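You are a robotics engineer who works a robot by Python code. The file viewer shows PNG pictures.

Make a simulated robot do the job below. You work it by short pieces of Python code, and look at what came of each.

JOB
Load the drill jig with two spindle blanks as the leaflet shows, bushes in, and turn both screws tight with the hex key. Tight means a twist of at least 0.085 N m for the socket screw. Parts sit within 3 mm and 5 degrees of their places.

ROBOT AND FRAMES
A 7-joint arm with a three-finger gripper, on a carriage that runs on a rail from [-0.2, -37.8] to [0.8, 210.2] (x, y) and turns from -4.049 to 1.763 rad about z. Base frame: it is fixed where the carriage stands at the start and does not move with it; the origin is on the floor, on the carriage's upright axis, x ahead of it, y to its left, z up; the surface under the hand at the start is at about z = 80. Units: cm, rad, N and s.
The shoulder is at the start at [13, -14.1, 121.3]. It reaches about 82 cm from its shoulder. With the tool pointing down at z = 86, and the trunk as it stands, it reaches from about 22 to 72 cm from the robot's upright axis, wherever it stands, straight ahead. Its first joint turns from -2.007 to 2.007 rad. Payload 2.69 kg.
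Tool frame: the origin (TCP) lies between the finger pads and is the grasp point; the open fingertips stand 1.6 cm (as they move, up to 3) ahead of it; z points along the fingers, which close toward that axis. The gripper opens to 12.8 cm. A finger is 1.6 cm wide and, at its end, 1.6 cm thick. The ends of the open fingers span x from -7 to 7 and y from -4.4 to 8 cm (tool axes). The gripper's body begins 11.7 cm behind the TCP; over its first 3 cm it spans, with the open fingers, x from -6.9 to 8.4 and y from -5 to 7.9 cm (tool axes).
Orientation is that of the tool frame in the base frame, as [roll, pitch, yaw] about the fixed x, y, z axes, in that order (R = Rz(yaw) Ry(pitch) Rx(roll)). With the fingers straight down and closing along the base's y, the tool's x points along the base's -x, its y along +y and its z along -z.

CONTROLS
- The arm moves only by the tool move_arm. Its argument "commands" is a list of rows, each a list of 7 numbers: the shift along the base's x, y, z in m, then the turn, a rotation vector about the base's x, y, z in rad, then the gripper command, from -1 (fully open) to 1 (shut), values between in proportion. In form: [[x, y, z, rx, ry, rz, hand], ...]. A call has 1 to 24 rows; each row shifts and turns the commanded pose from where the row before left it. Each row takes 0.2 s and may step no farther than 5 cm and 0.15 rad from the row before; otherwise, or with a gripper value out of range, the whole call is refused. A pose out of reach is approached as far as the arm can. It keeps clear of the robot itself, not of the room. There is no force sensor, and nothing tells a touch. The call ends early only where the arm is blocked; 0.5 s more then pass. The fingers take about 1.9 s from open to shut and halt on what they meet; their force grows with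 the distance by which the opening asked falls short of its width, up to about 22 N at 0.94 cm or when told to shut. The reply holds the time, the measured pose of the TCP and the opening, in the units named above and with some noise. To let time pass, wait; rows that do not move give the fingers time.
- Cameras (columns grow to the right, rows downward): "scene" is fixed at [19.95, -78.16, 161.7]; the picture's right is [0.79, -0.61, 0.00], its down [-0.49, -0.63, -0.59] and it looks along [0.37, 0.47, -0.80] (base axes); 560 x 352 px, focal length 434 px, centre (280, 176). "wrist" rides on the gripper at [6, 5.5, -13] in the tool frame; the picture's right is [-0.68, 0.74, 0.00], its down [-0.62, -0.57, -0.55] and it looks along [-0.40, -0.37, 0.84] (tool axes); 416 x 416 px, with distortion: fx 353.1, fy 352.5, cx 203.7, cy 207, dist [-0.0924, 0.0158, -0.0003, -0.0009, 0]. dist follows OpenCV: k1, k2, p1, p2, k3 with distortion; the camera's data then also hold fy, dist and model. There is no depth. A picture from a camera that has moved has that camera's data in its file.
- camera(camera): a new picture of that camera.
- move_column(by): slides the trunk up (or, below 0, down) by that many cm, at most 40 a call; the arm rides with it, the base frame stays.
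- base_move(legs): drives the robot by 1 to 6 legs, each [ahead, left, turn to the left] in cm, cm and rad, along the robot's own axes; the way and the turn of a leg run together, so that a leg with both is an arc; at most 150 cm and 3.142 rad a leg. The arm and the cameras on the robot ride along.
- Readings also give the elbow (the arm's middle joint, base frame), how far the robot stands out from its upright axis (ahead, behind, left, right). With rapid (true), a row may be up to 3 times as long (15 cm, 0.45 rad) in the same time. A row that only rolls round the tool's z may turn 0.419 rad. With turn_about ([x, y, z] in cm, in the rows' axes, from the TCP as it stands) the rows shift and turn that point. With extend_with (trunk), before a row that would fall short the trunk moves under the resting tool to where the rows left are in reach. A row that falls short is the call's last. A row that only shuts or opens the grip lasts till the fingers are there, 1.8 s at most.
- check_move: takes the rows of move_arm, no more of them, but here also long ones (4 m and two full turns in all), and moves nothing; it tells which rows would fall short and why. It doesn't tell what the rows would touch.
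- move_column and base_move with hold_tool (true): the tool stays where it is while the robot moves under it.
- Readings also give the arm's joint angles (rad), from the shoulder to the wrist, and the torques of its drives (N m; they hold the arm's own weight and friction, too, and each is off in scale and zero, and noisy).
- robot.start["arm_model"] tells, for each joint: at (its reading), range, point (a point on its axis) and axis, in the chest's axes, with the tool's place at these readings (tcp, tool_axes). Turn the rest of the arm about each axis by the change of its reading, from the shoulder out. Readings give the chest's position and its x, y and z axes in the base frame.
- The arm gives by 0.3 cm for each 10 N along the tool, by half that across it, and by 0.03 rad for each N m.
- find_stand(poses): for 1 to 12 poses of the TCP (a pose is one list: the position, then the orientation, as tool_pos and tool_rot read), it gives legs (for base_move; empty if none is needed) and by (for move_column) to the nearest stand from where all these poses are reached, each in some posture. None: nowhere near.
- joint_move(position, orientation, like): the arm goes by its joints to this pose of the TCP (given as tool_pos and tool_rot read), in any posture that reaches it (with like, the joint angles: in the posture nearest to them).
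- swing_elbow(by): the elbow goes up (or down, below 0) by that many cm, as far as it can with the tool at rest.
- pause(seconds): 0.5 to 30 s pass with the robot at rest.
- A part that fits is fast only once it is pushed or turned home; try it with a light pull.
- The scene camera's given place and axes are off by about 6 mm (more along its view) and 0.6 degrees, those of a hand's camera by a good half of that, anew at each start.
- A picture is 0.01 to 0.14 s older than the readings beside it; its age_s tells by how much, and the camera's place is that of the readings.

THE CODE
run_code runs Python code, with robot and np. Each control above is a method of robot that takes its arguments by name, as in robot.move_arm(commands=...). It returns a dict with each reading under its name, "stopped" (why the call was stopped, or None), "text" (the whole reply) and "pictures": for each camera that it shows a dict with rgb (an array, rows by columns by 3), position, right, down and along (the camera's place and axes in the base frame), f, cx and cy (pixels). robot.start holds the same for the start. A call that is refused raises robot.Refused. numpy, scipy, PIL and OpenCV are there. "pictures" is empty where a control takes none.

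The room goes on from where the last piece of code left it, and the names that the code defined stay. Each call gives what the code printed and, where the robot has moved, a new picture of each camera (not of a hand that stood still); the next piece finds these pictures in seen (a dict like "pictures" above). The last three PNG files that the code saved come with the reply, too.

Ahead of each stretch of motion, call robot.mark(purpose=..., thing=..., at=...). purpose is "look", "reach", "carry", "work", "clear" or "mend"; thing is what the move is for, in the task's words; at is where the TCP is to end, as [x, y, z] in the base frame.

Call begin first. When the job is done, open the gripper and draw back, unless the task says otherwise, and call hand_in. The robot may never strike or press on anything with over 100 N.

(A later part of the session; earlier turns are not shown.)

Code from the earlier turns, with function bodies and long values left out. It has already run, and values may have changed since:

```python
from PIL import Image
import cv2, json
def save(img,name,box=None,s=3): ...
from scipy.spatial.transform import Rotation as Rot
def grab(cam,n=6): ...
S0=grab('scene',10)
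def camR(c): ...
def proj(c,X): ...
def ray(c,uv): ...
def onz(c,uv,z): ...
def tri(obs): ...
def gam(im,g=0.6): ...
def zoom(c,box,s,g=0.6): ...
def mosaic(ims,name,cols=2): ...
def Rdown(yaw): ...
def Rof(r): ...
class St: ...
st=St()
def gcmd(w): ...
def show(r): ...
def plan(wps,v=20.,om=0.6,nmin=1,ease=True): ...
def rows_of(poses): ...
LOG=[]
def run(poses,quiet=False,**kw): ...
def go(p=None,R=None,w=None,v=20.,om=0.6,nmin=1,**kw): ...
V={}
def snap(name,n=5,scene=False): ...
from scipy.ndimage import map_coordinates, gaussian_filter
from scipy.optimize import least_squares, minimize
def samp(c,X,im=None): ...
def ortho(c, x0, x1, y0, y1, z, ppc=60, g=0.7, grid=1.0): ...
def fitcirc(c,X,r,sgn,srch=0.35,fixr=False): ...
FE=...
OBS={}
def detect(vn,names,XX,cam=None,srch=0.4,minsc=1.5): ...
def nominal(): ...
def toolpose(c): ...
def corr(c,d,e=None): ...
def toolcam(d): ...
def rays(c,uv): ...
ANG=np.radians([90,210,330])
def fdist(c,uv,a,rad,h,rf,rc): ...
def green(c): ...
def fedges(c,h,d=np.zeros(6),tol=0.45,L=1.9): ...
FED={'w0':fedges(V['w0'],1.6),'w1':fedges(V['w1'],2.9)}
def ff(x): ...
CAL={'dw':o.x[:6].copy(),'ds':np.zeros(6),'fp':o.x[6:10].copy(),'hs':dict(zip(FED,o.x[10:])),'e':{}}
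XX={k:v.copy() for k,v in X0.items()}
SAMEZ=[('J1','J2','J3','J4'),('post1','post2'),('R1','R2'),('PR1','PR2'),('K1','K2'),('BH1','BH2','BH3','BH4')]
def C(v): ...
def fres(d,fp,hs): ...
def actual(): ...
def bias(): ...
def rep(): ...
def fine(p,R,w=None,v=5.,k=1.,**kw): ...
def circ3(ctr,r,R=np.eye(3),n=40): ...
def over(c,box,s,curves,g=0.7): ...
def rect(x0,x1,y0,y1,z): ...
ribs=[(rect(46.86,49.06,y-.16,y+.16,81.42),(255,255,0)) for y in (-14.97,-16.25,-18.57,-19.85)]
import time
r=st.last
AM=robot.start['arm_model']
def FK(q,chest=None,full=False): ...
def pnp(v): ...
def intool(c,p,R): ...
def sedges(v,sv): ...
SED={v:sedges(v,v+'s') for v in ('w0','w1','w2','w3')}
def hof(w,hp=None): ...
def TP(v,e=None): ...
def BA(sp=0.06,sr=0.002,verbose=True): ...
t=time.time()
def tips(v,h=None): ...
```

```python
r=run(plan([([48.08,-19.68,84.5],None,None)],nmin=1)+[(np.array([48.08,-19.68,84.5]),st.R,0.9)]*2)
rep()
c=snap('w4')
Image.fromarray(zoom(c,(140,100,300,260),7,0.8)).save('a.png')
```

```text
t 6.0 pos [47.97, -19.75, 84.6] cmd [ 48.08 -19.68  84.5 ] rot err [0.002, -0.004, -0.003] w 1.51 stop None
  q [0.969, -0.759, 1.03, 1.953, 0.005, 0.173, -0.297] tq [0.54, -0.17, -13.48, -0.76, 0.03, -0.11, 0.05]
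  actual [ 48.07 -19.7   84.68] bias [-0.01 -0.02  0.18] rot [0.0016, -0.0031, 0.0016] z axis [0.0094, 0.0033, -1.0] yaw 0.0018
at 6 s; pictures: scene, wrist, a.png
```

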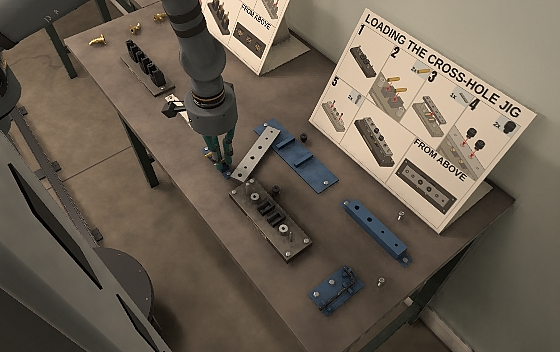

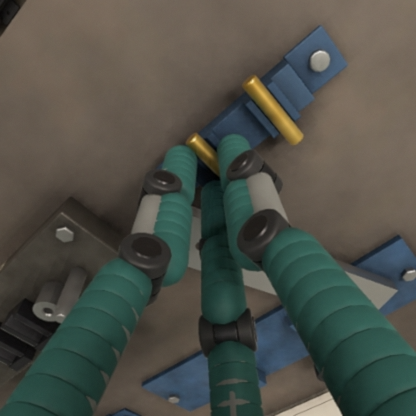

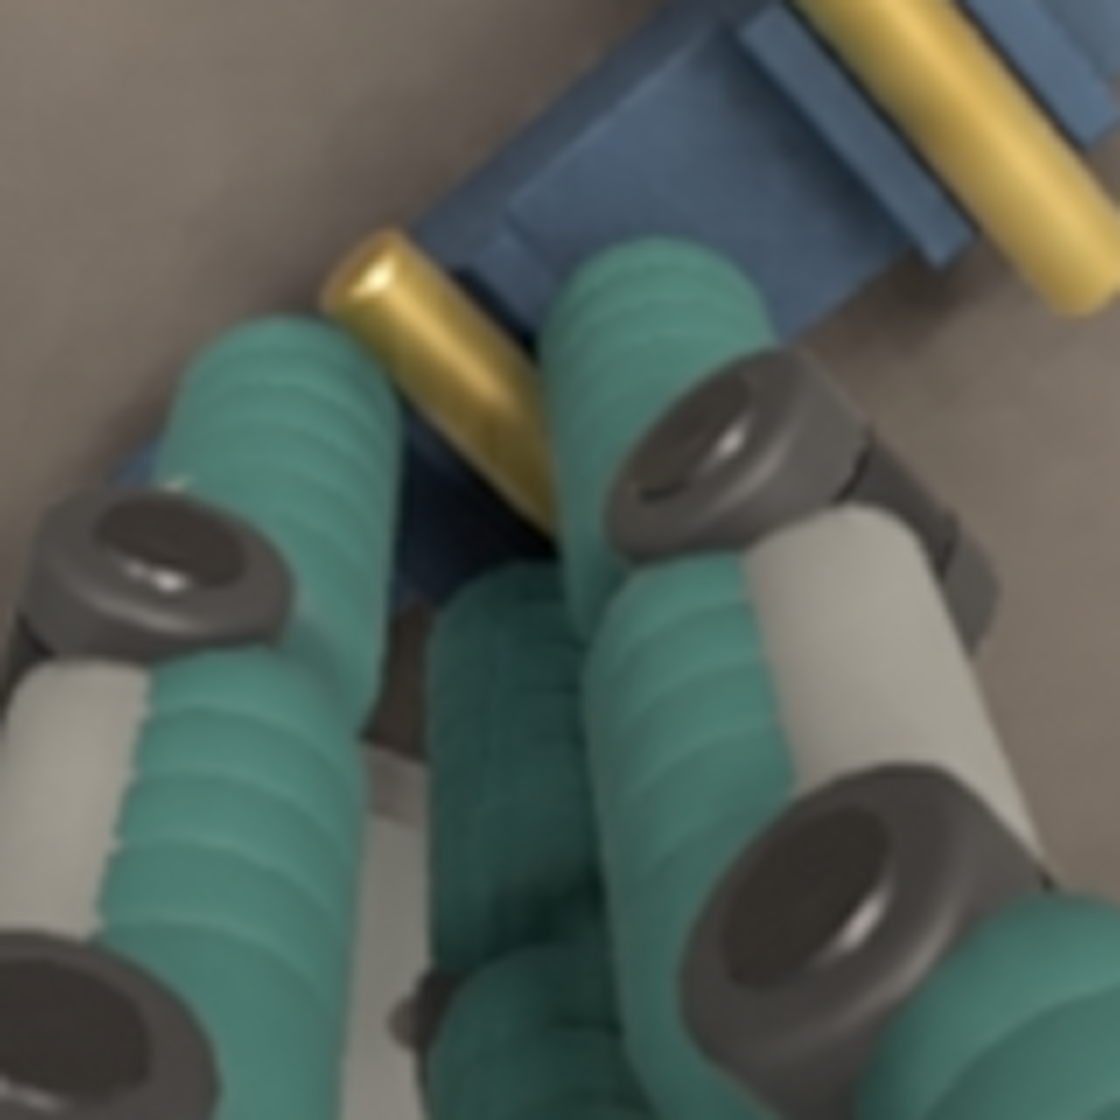

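```python
robot.mark(purpose='carry',thing='spindle blank',at=[47.6,-40.06,85.8])
r=run(plan([([48.05,-19.68,85.5],None,None),([48.0,-21,89.3],Rdown(0),None)],v=8)); rep()
c=snap('w5',scene=True)
mosaic([zoom(c,(150,110,270,230),6,0.8),zoom(V['w5s'],(200,130,245,175),16,0.8)],'a.png')
```

```text
t 7.4 pos [47.95, -21.06, 89.44] cmd [ 48.  -21.   89.3] rot err [0.003, -0.0, -0.004] w 1.51 stop None
  q [0.967, -0.724, 0.881, 1.99, -0.068, 0.312, -0.33] tq [-0.02, 0.13, -12.67, -2.11, -0.08, 0.06, 0.07]
  actual [ 47.98 -21.13  89.48] bias [-0.02 -0.13  0.18] rot [0.0003, -0.0012, -0.0014] z axis [0.0012, 0.0003, -1.0] yaw -0.0014
at 7 s; pictures: scene, wrist, a.png
```

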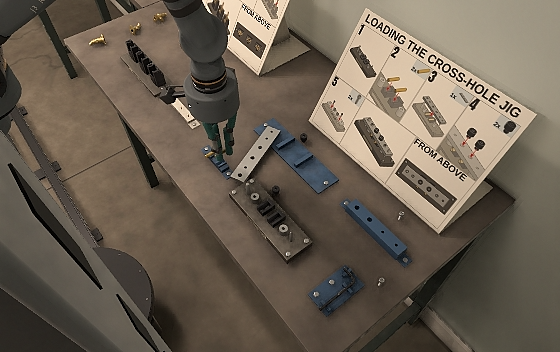

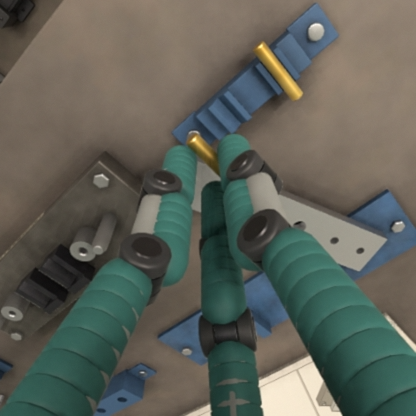

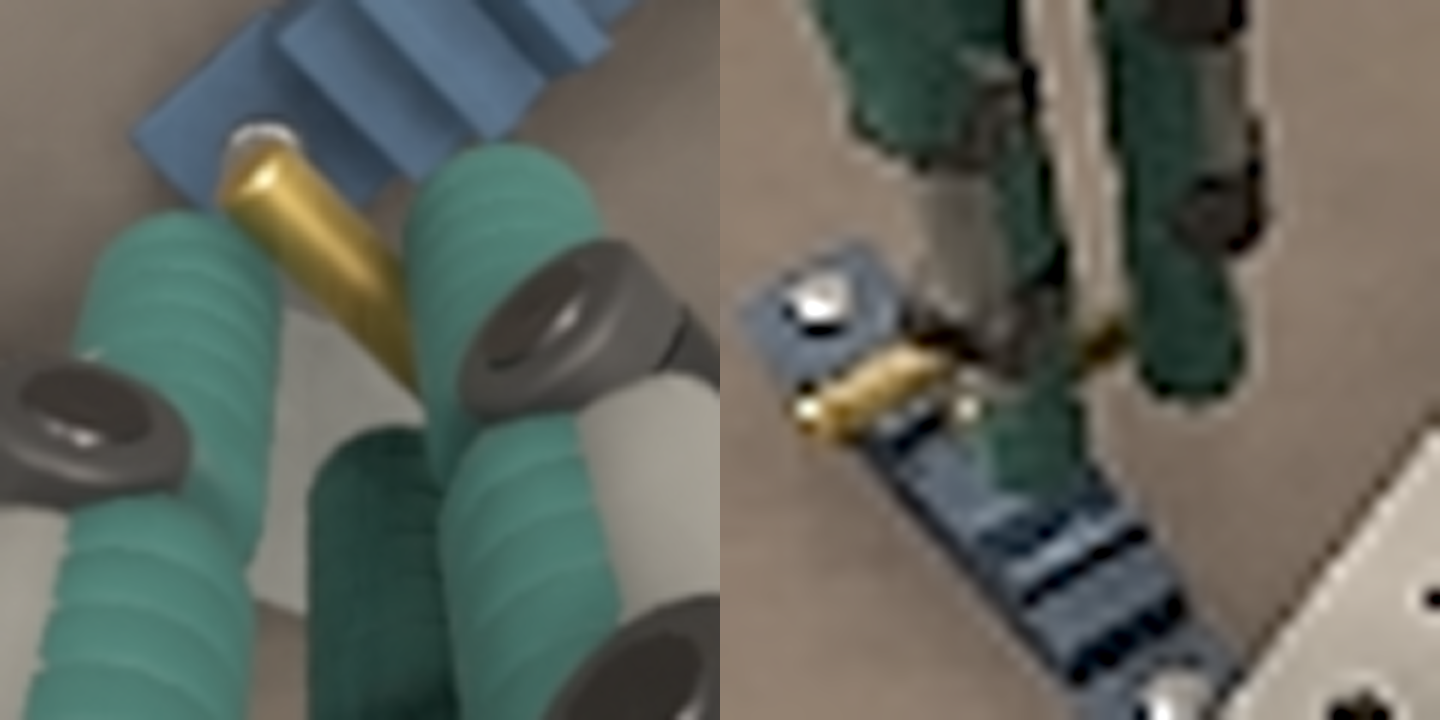

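```python
r=go([47.7,-40.1,89.0],Rdown(0),v=15); rep()
c=snap('w6',scene=True)
save(gam(c['rgb'],0.7),'a.png',None,3)
i=detect('w5',['J1','R1','post1','post2','J4','PR2','H5','H6'],XX,cam=C('w5'),srch=0.2)
Image.fromarray(i).save('b.png')
```

```text
t 9.4 pos [47.65, -40.11, 88.93] cmd [ 47.7 -40.1  89. ] rot err [-0.004, 0.0, -0.002] w 1.51 stop None
  q [1.056, -0.396, 1.061, 1.478, -0.185, 0.696, -0.834] tq [0.17, -0.71, -15.75, -3.0, -0.07, -0.04, 0.04]
  actual [ 47.66 -40.    89.2 ] bias [-0.04  0.1   0.2 ] rot [-0.0058, -0.0004, 0.002] z axis [0.0004, -0.0058, -1.0] yaw 0.0020
w5 J1 d(0.06,-0.26) r0.50 s4.7; R1 d(0.06,-0.16) r0.47 s6.0; post1 d(0.06,-0.32) r0.92 s4.0; post2 d(0.09,-0.39) r0.91 s3.7; J4 d(0.10,-0.18) r0.50 s0.1; PR2 d(0.22,-0.36) r0.51 s3.7; H5 d(0.14,-0.19) r0.32 s5.1; H6 d(0.25,-0.23) r0.31 s5.4
at 9 s; pictures: scene, wrist, a.png, b.png
```

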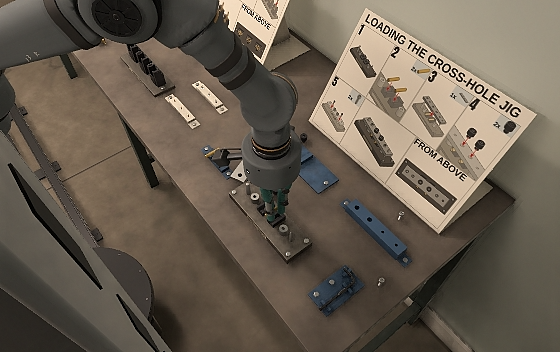

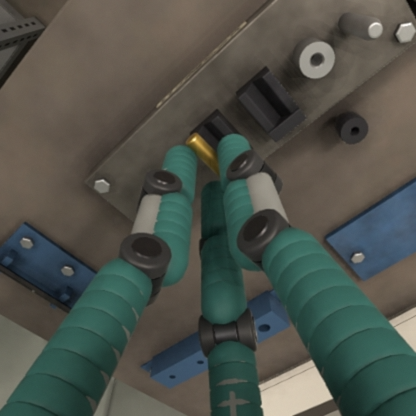

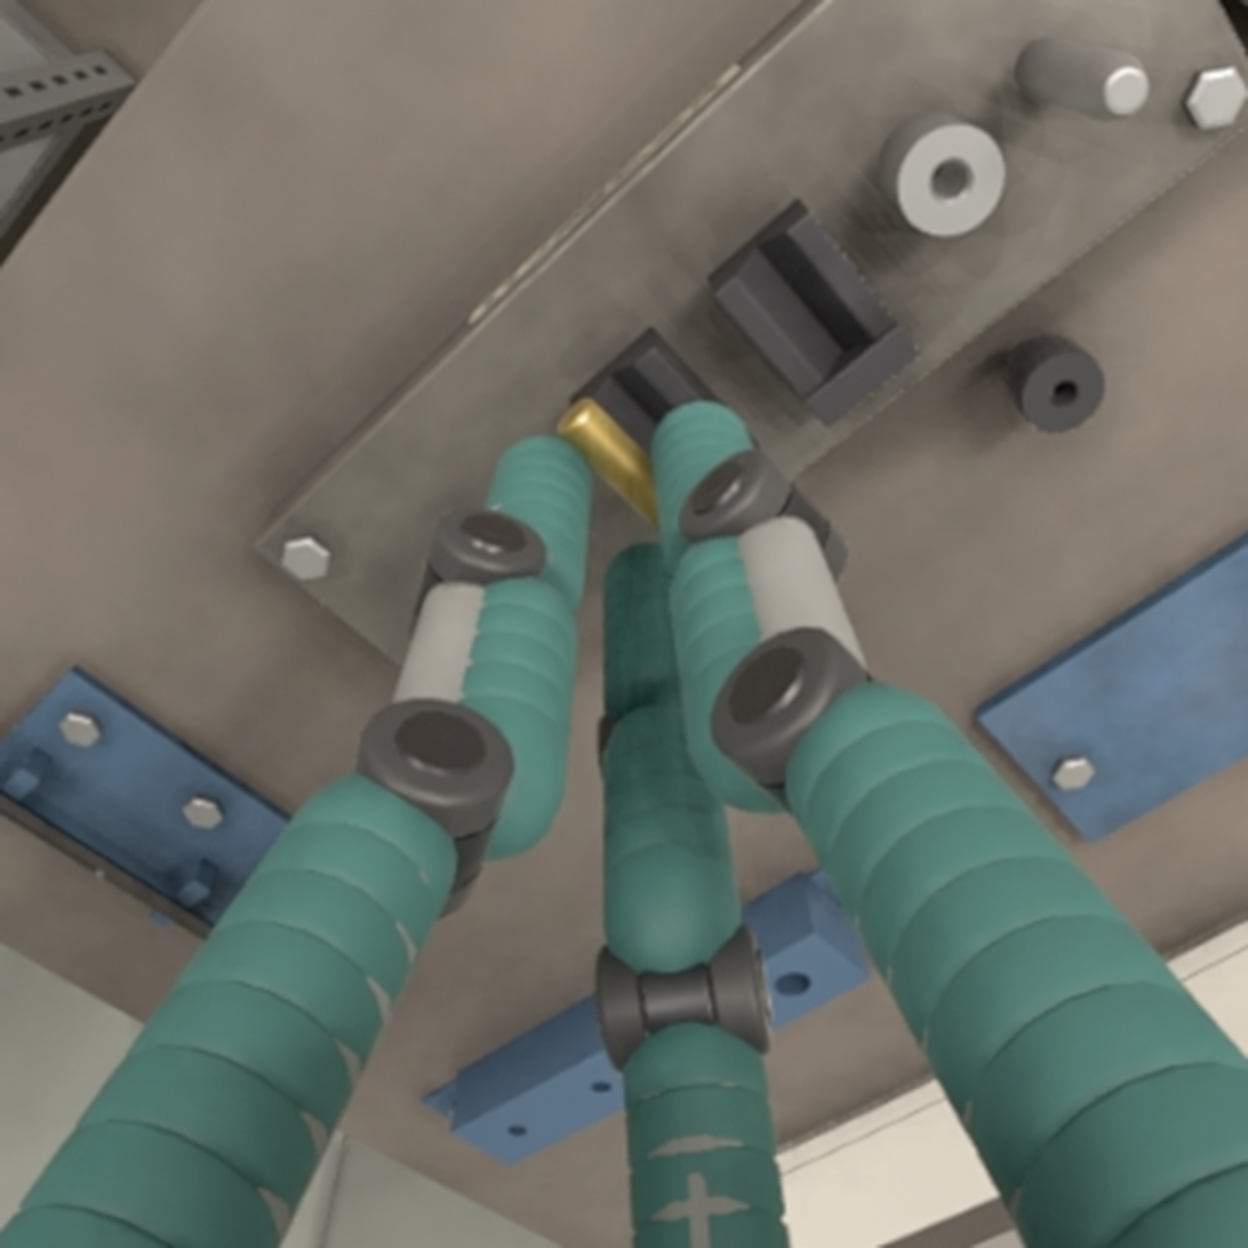

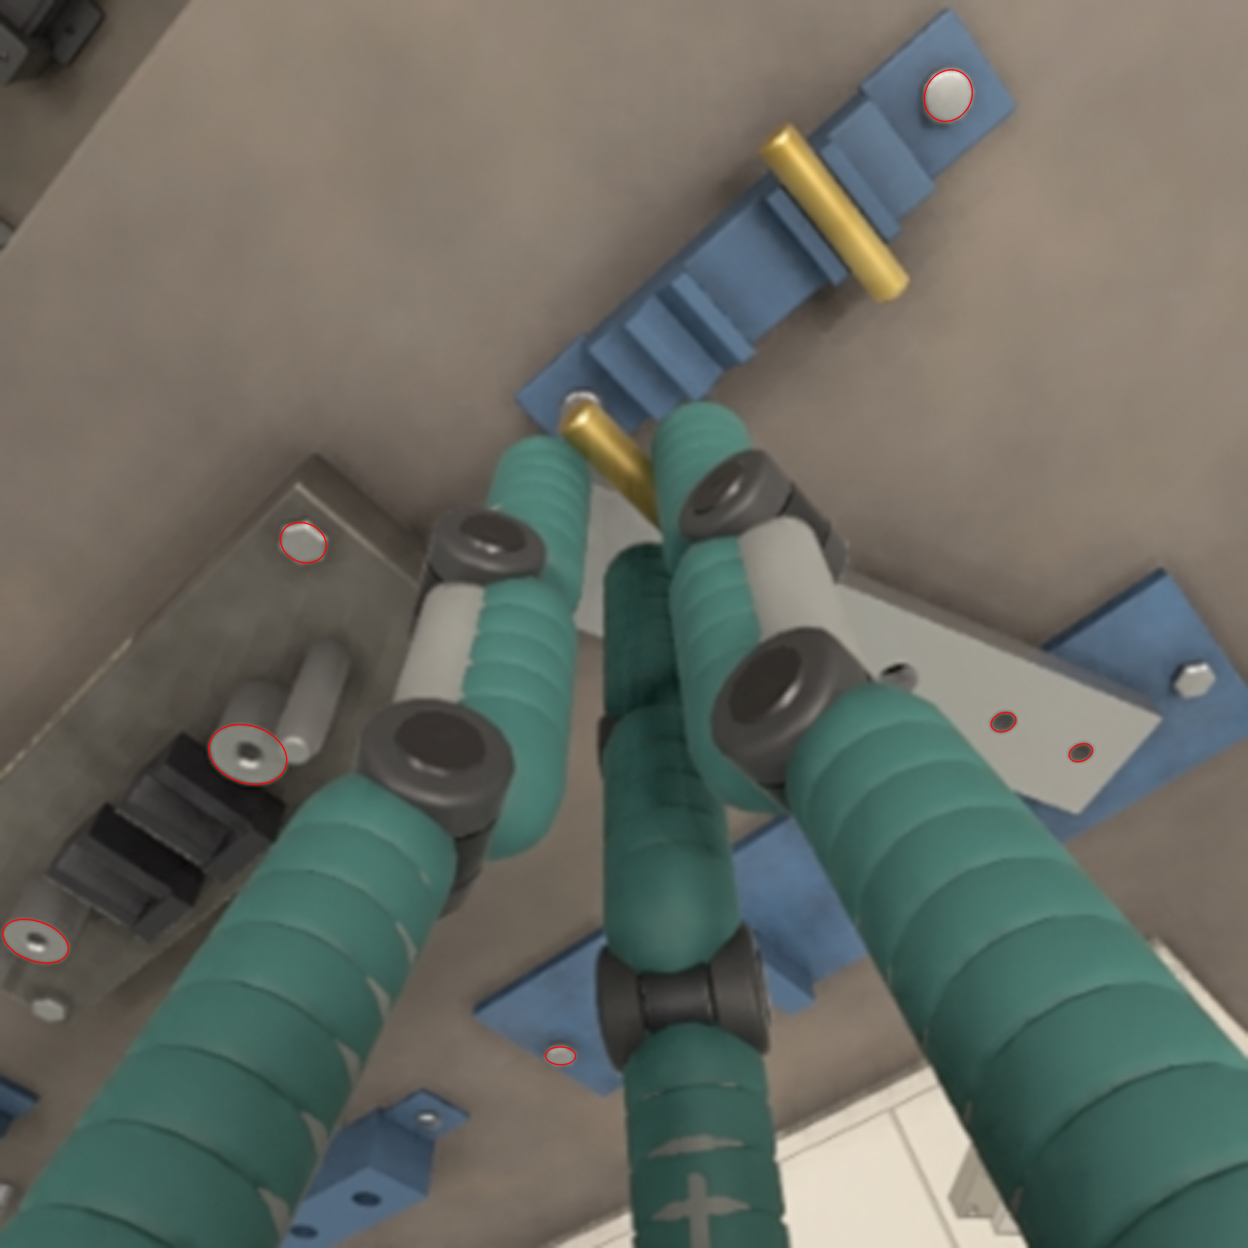

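```python
detect('w5',['J3'],XX,cam=C('w5'),srch=0.4)
i=detect('w6',['J2','J4','post1','PR2','K1','K2','BH1','BH3','BH4'],XX,cam=C('w6'),srch=0.35)
BA(sp=0.09,sr=0.002)
mosaic([ortho(C(v),45.5,51,-41.5,-33.5,82.85,85,g=0.5) for v in ('w6','w5','w0','s0')],'a.png')
tc=toolcam(CAL['dw']); tc['f32']=V['w6']['f32']
def tool_ortho(v,ext,z,ppc=150,g=0.8,grid=0.5):
    """tool plane z, drawn as seen from behind the hand: up = -x_tool, left = +y_tool"""
    tc=toolcam(CAL['dw']); F=np.diag([-1.,1,-1]); tc=intool(tc,np.zeros(3),F); tc['f32']=V[v]['f32']
    return ortho(tc,-ext,ext,-ext,ext,-z,ppc,g,grid)
mosaic([tool_ortho('w6',2.5,z,130) for z in (2.6,2.85)],'b.png')
```

```text
w5 J3 d(0.15,-0.40) r0.51 s3.7
w6 J2 d(0.01,0.01) r0.50 s6.3; J4 d(0.06,-0.20) r0.50 s4.7; post1 d(-0.01,-0.01) r0.91 s6.2; PR2 d(0.21,-0.06) r0.52 s4.8; K1 d(0.11,-0.31) r0.52 s4.1; K2 d(0.07,-0.30) r0.50 s4.1; BH1 d(0.24,-0.15) r0.53 s3.4; BH3 d(0.26,-0.24) r0.29 s3.4; BH4 d(0.30,-0.30) r0.29 s3.1
dw [-0.2919, 0.0969, 0.1705, 0.0073, 0.0023, 0.0004] ds [-0.2029, -0.2782, 0.8026, 0.0007, -0.0009, 0.0057] fp [0.766, 0.022, 0.804, -0.001] hp [3.02 2.28 6.86] dwid [ 0.01 -0.   -0.02  0.  ]
w0 22 rms 0.08 ([-0.0356, 0.0238, 0.0002, -0.0004, -0.0007, 0.0007], array([ 37.57, -20.44, 110.  ]))
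w1 12 rms 0.05 ([-0.0034, -0.0833, -0.063, 0.0002, -0.0006, 0.0003], array([ 45.11, -19.62,  96.93]))
s0 20 rms 0.11 
w2 4 rms 0.07 ([0.0336, -0.0106, -0.0114, -0.001, -0.0012, -0.0019], array([ 47.93, -19.69,  87.96]))
w3 4 rms 0.04 ([-0.0259, 0.0025, -0.1358, 0.0001, 0.0005, -0.0007], array([ 47.98, -19.63,  84.62]))
w5 8 rms 0.06 ([-0.0136, 0.1339, -0.09, 0.0016, 0.001, -0.0004], array([ 47.96, -20.98,  89.37]))
w6 9 rms 0.05 ([0.0312, 0.0048, -0.1749, 0.0021, 0.0003, -0.0025], array([ 47.68, -39.98,  89.01]))
BH1 [ 63.88 -48.19  82.14]; BH2 [ 63.87 -51.96  82.13]; BH3 [ 63.87 -55.75  82.13]; BH4 [ 63.82 -59.54  82.14]; H1 [ 49.5  -24.74  81.07]; H2 [ 51.77 -23.73  81.15]; H3 [ 54.69 -22.46  81.24]; H4 [ 58.02 -21.04  81.24]; H5 [ 60.98 -19.78  81.25]; H6 [ 63.46 -18.81  81.11]; J1 [ 45.52 -28.27  81.92]; J2 [ 50.31 -28.27  81.92]; J3 [ 50.25 -47.39  81.92]; J4 [ 45.48 -47.41  81.92]; K1 [ 48.86 -56.89  80.47]; K2 [ 44.87 -56.88  80.47]; PR1 [ 63.95 -15.41  80.61]; PR2 [ 63.85 -38.37  80.61]; R1 [ 47.97 -12.6   80.3 ]; R2 [ 47.94 -22.18  80.3 ]; post1 [ 47.9  -32.88  83.28]; post2 [ 47.89 -42.83  83.27]
at 9 s; pictures: a.png, b.png
```

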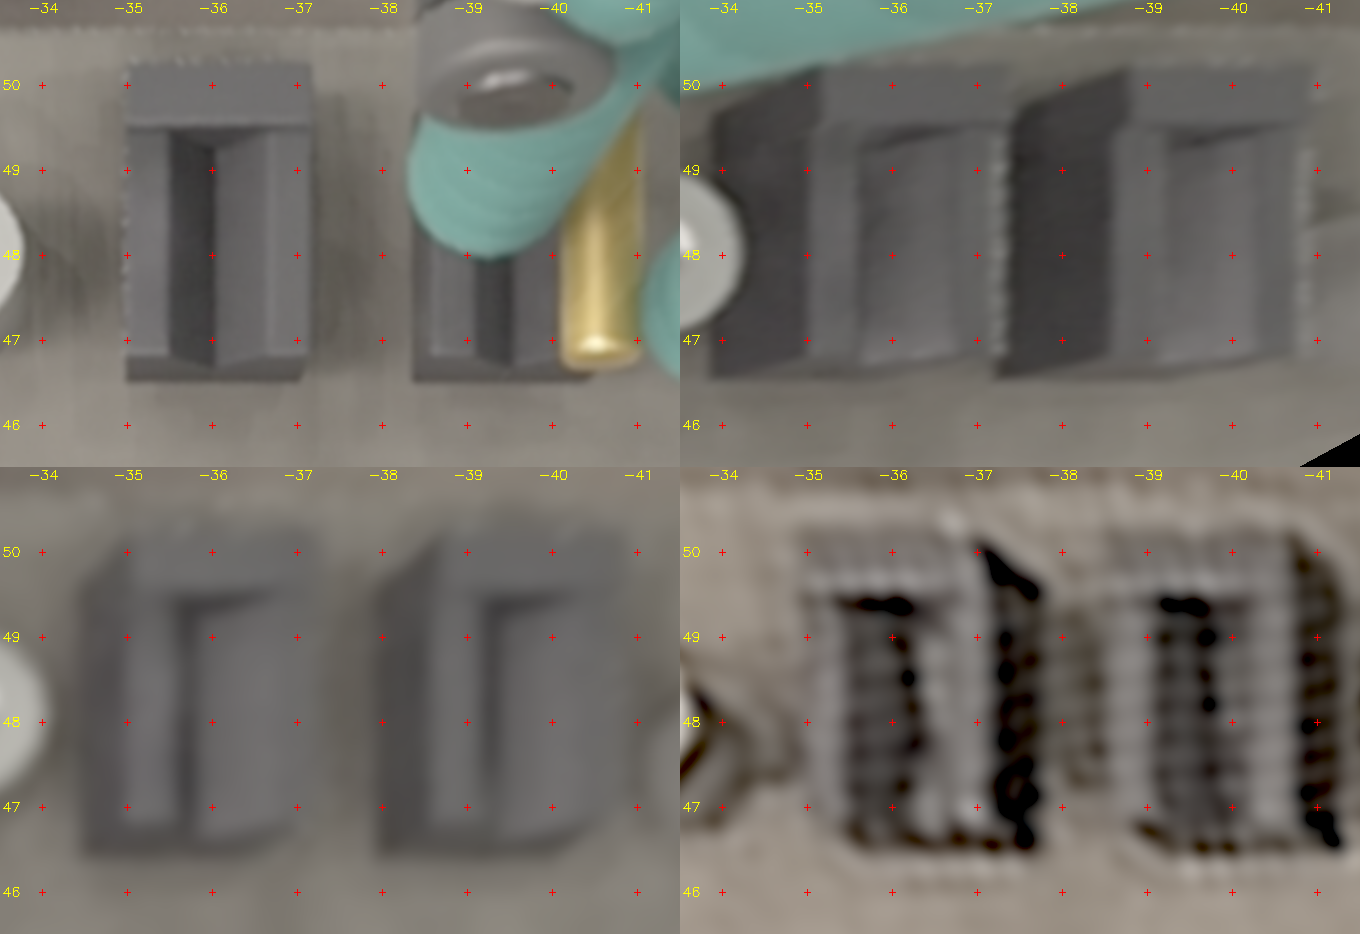

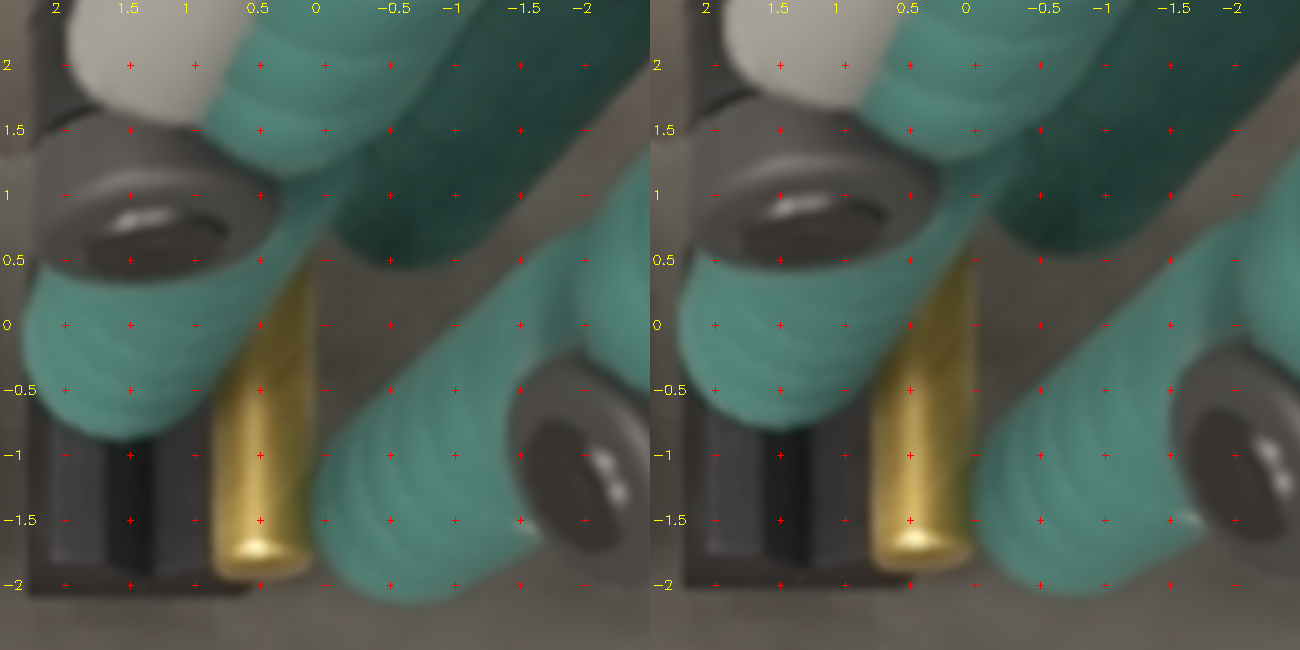

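```python
FIX=['J1','J2','J3','J4','post1','post2','R1','R2','PR1','PR2','K1','K2','BH1','BH2','BH3','BH4']
def locate(name,feats=None,n=4,scene=False,verbose=True,new=True):
    c=snap(name,n,scene) if new else V[name]
    gm=cv2.dilate((green(c)>0.1).astype(np.uint8)&(c['f32'][...,1]>c['f32'][...,2]),np.ones((3,3)))
    # prior: mean of camera pose and reading
    p,R=toolpose(c); e=np.r_[(c['tp']-p)/2,Rot.from_matrix(c['tR']@R.T).as_rotvec()/3]; e0=e.copy()
    ob={}
    for it,sr in enumerate((0.35,0.1)):
        cam=corr(c,CAL['dw'],e); ob={}
        for k in (FIX if feats is None else feats):
            if (XX[k]-cam['position'])@cam['along']<0.75*np.linalg.norm(XX[k]-cam['position']): continue
            ring=proj(cam,circ3(XX[k],FE[k][0]+0.1))
            if ring.min()<3 or ring.max()>412 or gm[ring[:,1].astype(int),ring[:,0].astype(int)].any(): continue
            Cc,r,s=fitcirc(cam,XX[k],*FE[k],srch=sr)
            if s>2.4 and abs(r-FE[k][0])<0.06 and np.linalg.norm(Cc-XX[k])<sr+0.2: ob[k]=proj(cam,Cc)[0]
        f=lambda e:np.r_[np.ravel([proj(corr(c,CAL['dw'],e),XX[k])[0]-u for k,u in ob.items()])/0.2,(e-e0)[:3]/0.07,(e-e0)[3:]/0.0017]
        e=least_squares(f,e,loss='soft_l1').x
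    CAL['e'][name]=e; cam=C(name); res={k:np.linalg.norm(proj(cam,XX[k])[0]-u) for k,u in ob.items()}
    for k,u in ob.items():
        if res[k]<1.0: OBS[(name,k)]=u
    p,R=TP(name); st.b=p-st.p; st.B=R@st.R.T; st.ap,st.aR=p,R
    if verbose: print('  %s at'%name,p,'bias',st.b,'rot',Rot.from_matrix(st.B).as_rotvec().round(4).tolist(),{k:round(float(v),1) for k,v in res.items()})
    return p,R
def fine(p,R=None,w=None,v=5.,k=1.,kr=0.5,**kw):
    B=Rot.from_rotvec(kr*Rot.from_matrix(st.B).as_rotvec()).as_matrix()
    return go(np.array(p)-k*st.b,None if R is None else B.T@R,w,v=v,**kw)
go([47.57,-40.06,86.9],Rdown(0),v=6)
p,R=locate('w7'); print('blank centre',p+R@[0,0.38,2.8])
save(gam(V['w7']['rgb'],0.7),'a.png',(120,40,330,250),5)
```

```text
t 10.4 pos [47.51, -40.05, 86.95] cmd [ 47.57 -40.06  86.9 ] rot err [-0.006, 0.0, -0.002] w 1.51 stop None
  q [1.052, -0.391, 1.114, 1.464, -0.173, 0.649, -0.822] tq [0.85, -0.36, -15.72, -2.76, 0.14, -0.07, 0.05]
  w7 at [ 47.55 -39.97  86.94] bias [-0.02  0.09  0.04] rot [-0.0064, -0.0006, -0.0003] {'J4': 0.0, 'post1': 0.0, 'PR2': 0.1, 'K1': 0.0, 'K2': 0.1, 'BH1': 0.1, 'BH3': 0.1, 'BH4': 0.1}
blank centre [ 47.55 -39.61  84.14]
at 10 s; pictures: scene, wrist, a.png
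```

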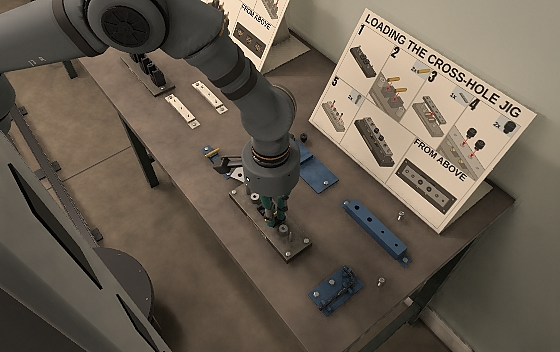

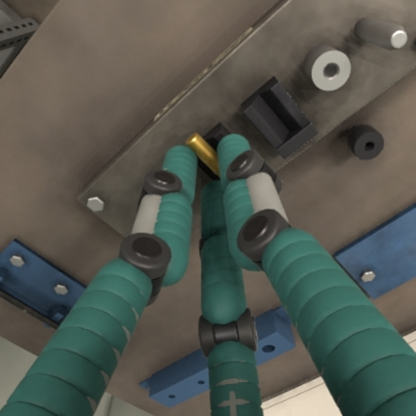

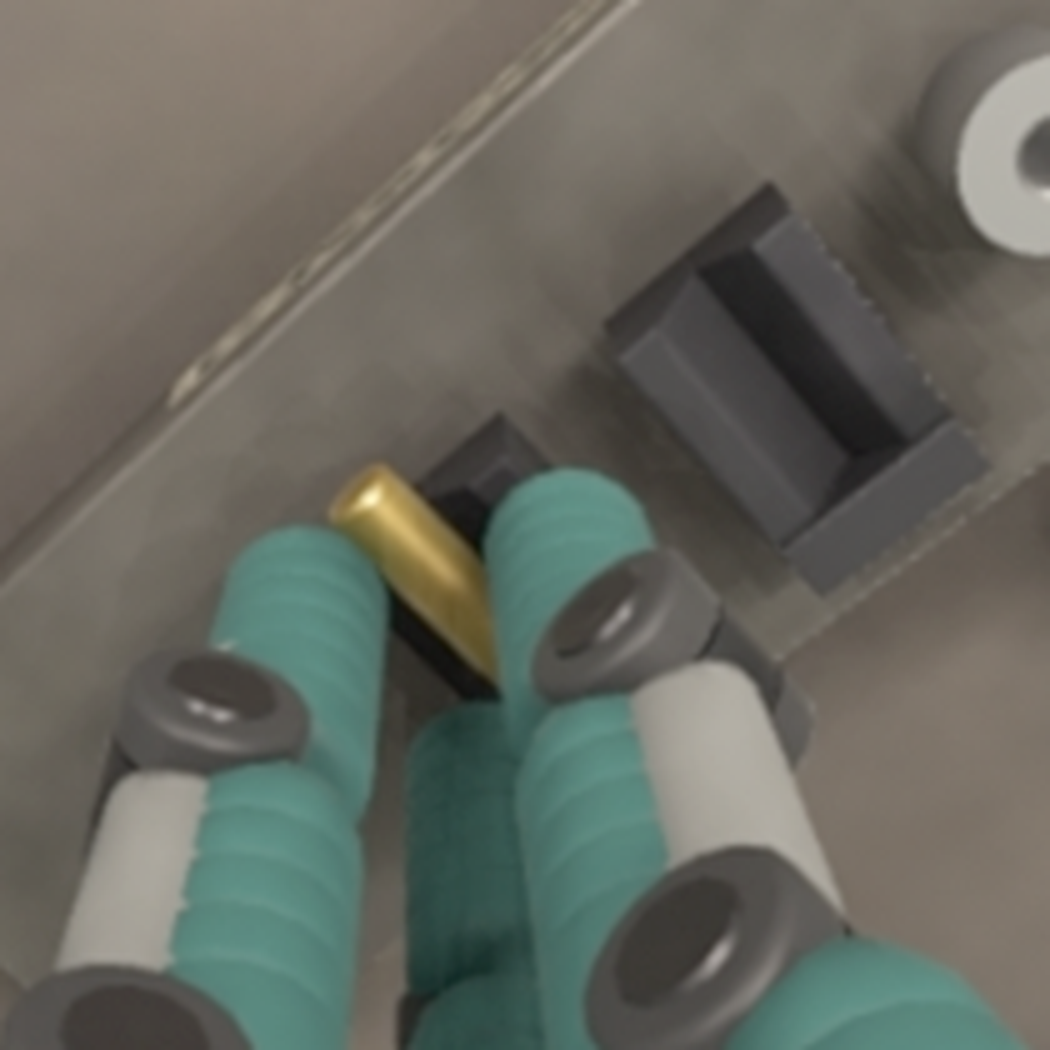

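```python
fine([47.57,-40.02,86.03],Rdown(0),v=3)
p,R=locate('w8'); print('blank centre',p+R@[0,0.38,2.8])
save(gam(V['w8']['rgb'],0.7),'a.png',(120,40,330,250),5)
```

```text
t 11.2 pos [47.74, -40.04, 86.2] cmd [ 47.59 -40.11  85.99] rot err [0.0, -0.009, -0.003] w 1.51 stop None
  q [1.054, -0.386, 1.143, 1.445, -0.148, 0.637, -0.845] tq [1.36, -0.07, -14.61, -2.48, -0.11, -0.23, 0.01]
  w8 at [ 47.64 -39.96  86.08] bias [0.05 0.15 0.1 ] rot [-0.0015, -0.0089, -0.0011] {'J4': 0.0, 'post1': 0.0, 'PR2': 0.1, 'K1': 0.2, 'BH1': 0.1, 'BH3': 0.1, 'BH4': 0.2}
blank centre [ 47.67 -39.58  83.29]
at 11 s; pictures: scene, wrist, a.png
```

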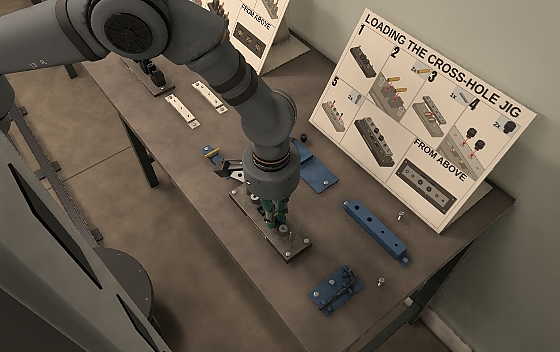

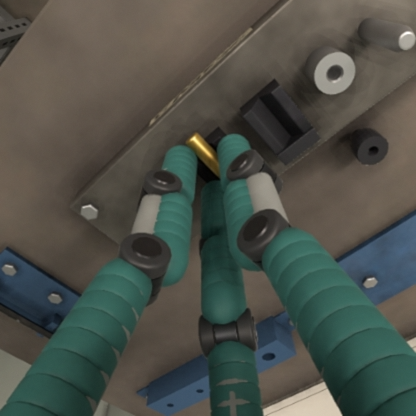

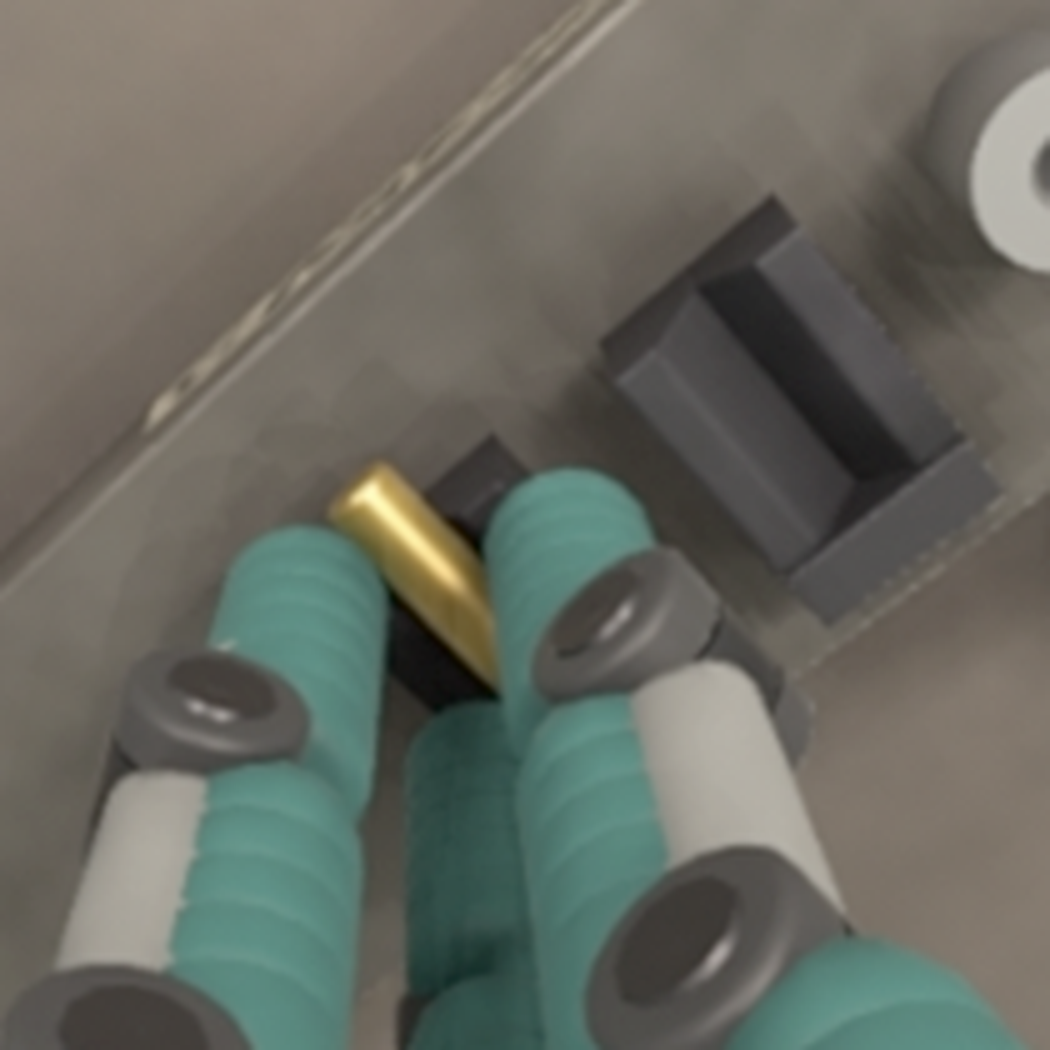

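```python
V['w8s']=grab('scene',6)
mosaic([tool_ortho('w7',2.5,2.8,130),tool_ortho('w8',2.5,2.8,130),zoom(V['w8s'],(250,195,295,240),14,0.6),ortho(C('w8'),45.5,50.5,-38.5,-33.5,82.95,130,g=0.5,grid=0.5)],'a.png')
mosaic([ortho(C(v),45.5,50.5,-16.8,-14.4,81.7,170,g=0.8,grid=0.5) for v in ('w3','w5','w2')],'b.png',3)
print([C(v)['position'] for v in ('w3','w5','w2','w8')])
```

```text
[array([ 41.88, -14.69,  97.43]), array([ 41.94, -15.98, 102.2 ]), array([ 41.95, -14.69, 100.81]), array([ 41.51, -34.96,  98.86])]
at 11 s; pictures: a.png, b.png
```

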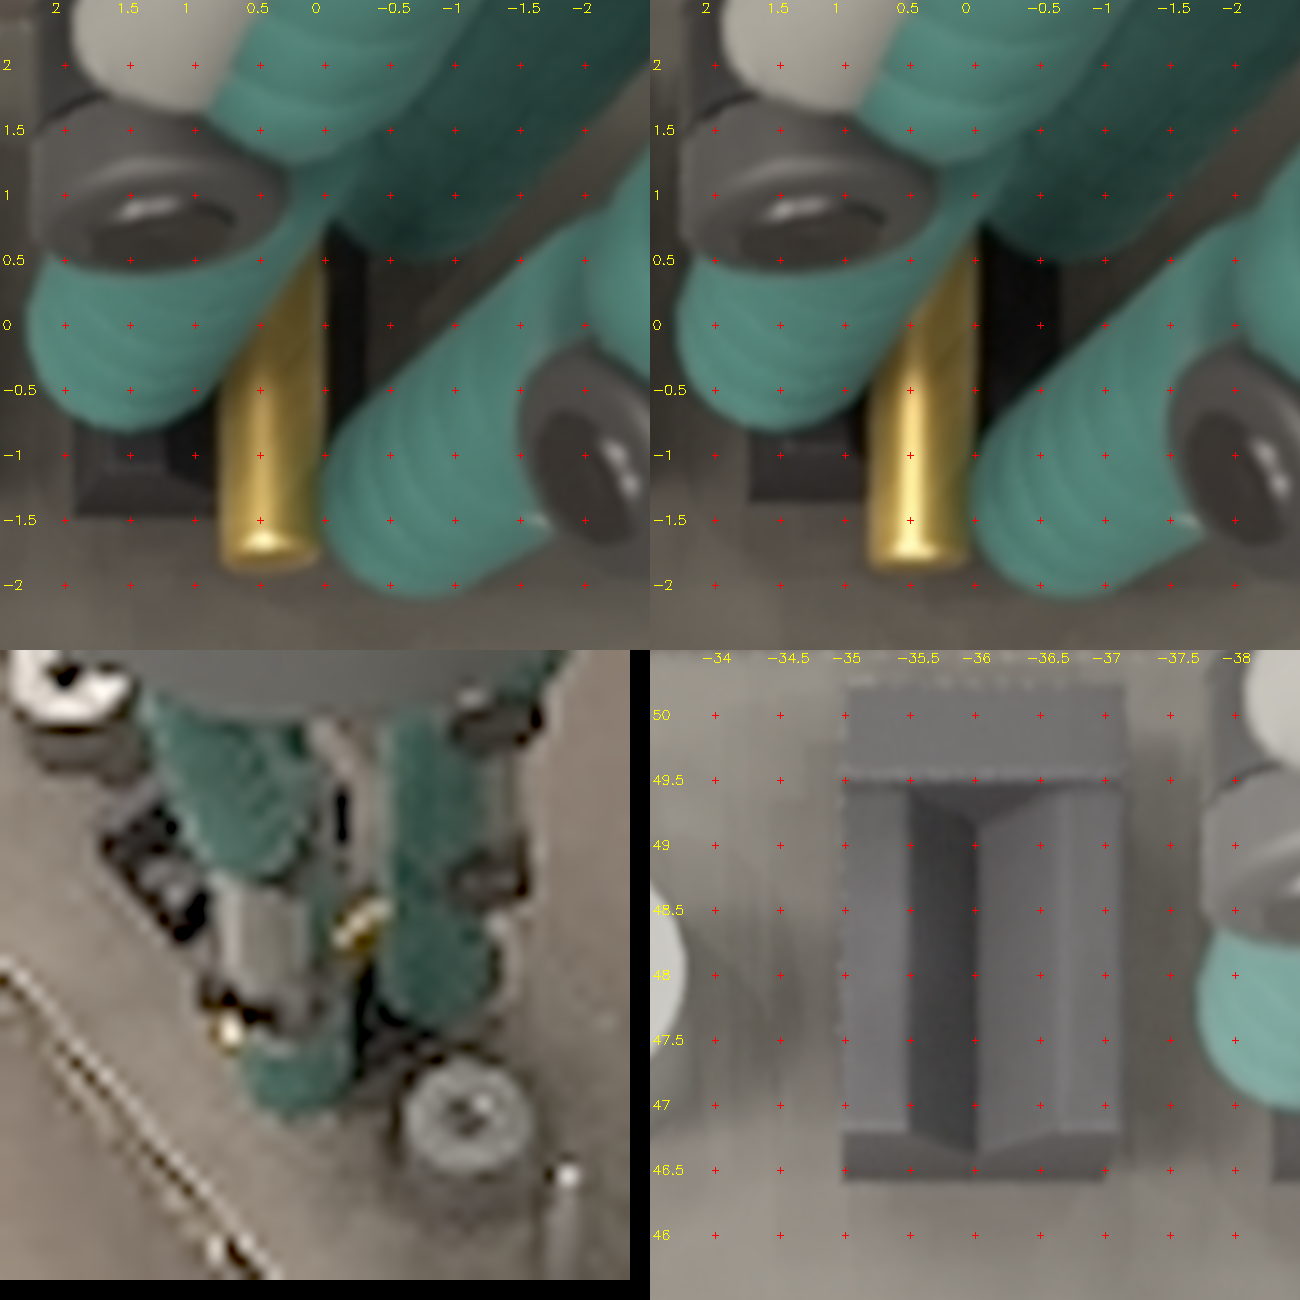

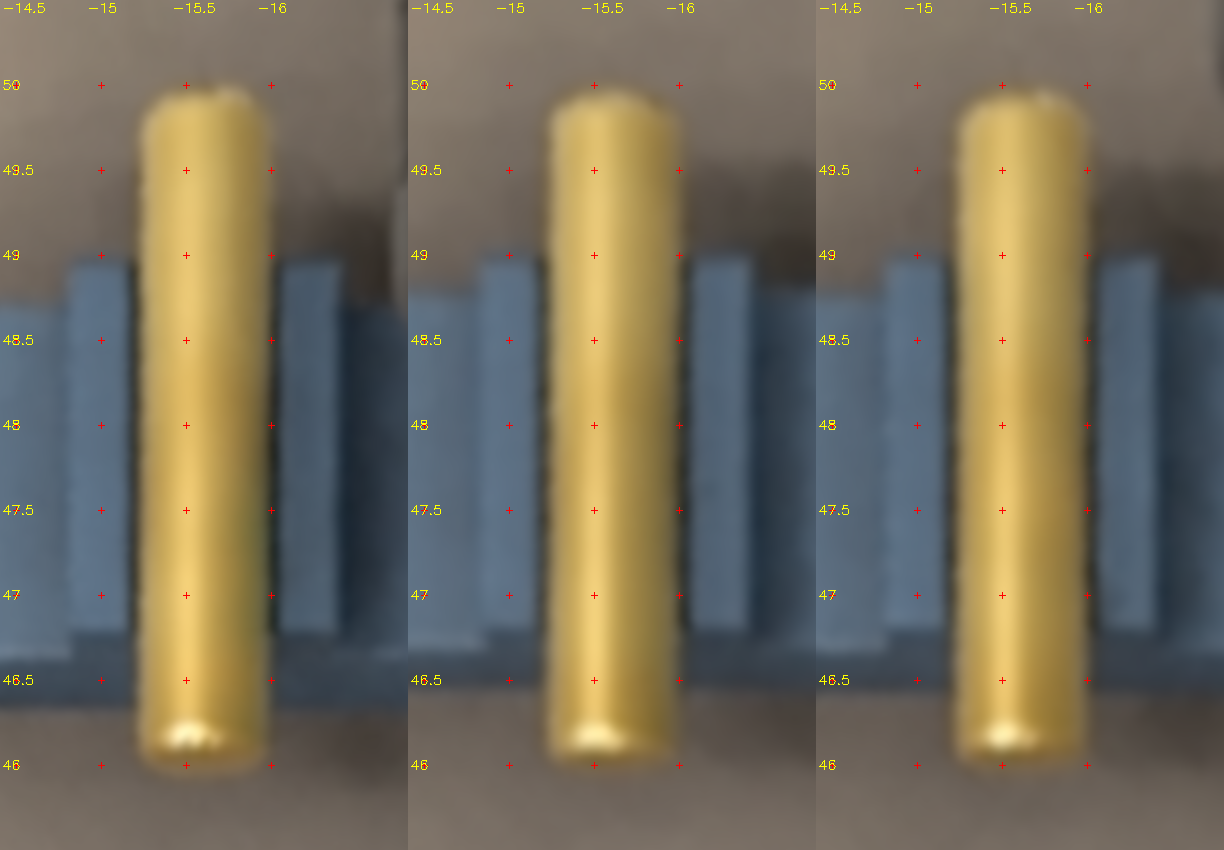

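```python
robot.mark(purpose='mend',thing='spindle blank',at=[47.38,-40.03,86.08])
go(st.p+[-0.22,-0.04,0.06],Rdown(0),v=2)
p,R=locate('w9'); print('blank far end',p+R@[-1.96,0.38,2.8])
save(gam(V['w9']['rgb'],0.7),'a.png',(120,40,330,250),5)
```

```text
t 11.5 pos [47.57, -40.14, 86.11] cmd [ 47.37 -40.15  86.05] rot err [0.004, -0.009, -0.003] w 1.51 stop None
  q [1.056, -0.386, 1.141, 1.447, -0.15, 0.637, -0.843] tq [0.85, 0.32, -14.84, -2.42, 0.02, -0.14, -0.01]
  w9 at [ 47.62 -40.04  86.09] bias [0.25 0.11 0.05] rot [0.0015, -0.0086, -0.0004] {'J4': 0.1, 'post1': 0.0, 'PR2': 0.1, 'K1': 0.2, 'BH1': 0.2, 'BH3': 0.2, 'BH4': 0.0}
blank far end [ 49.6  -39.65  83.31]
at 12 s; pictures: scene, wrist, a.png
```

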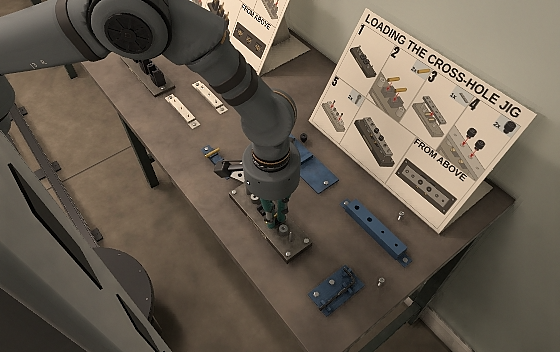

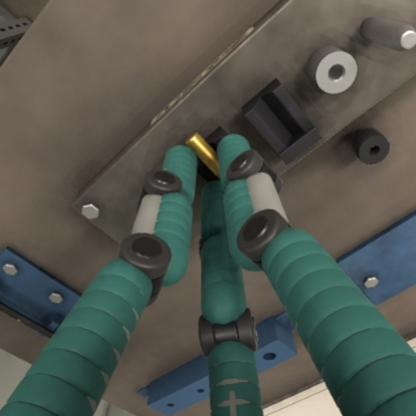

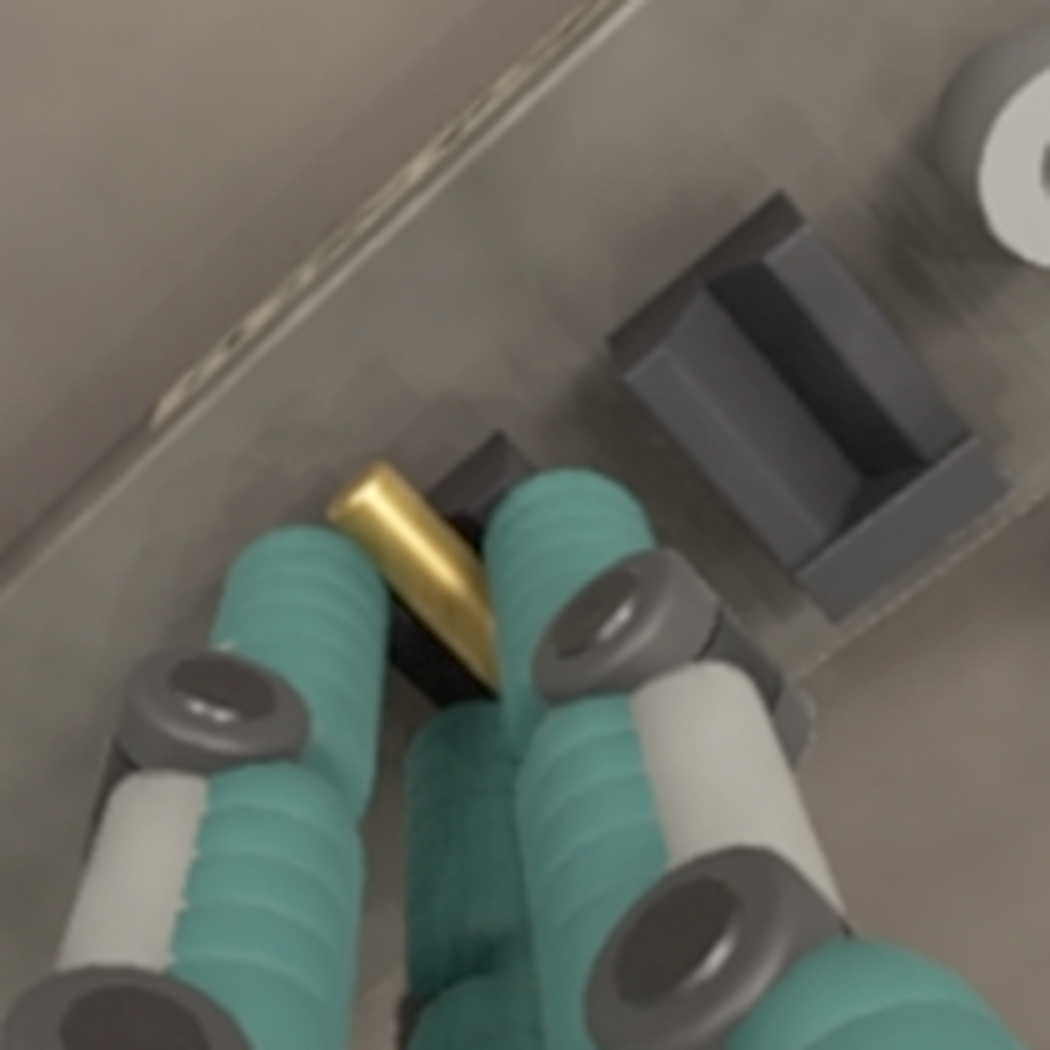

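```python
go(st.p+[-0.03,0.03,0.2],Rdown(0),v=2,nmin=2)
p,R=locate('w10'); print('blank far end',p+R@[-1.96,0.38,2.8])
```

```text
t 12.3 pos [47.25, -40.15, 86.27] cmd [ 47.34 -40.12  86.25] rot err [0.002, -0.005, -0.001] w 1.51 stop None
  q [1.059, -0.389, 1.131, 1.463, -0.152, 0.63, -0.838] tq [1.09, -0.43, -15.61, -2.66, 0.12, -0.06, 0.06]
  w10 at [ 47.33 -39.97  86.21] bias [-0.01  0.14 -0.04] rot [0.0013, -0.0059, 0.0001] {'J4': 0.0, 'post1': 0.1, 'PR2': 0.2, 'K1': 0.1, 'K2': 0.0, 'BH1': 0.1, 'BH3': 0.3, 'BH4': 0.1}
blank far end [ 49.31 -39.59  83.42]
at 12 s; pictures: scene, wrist
```

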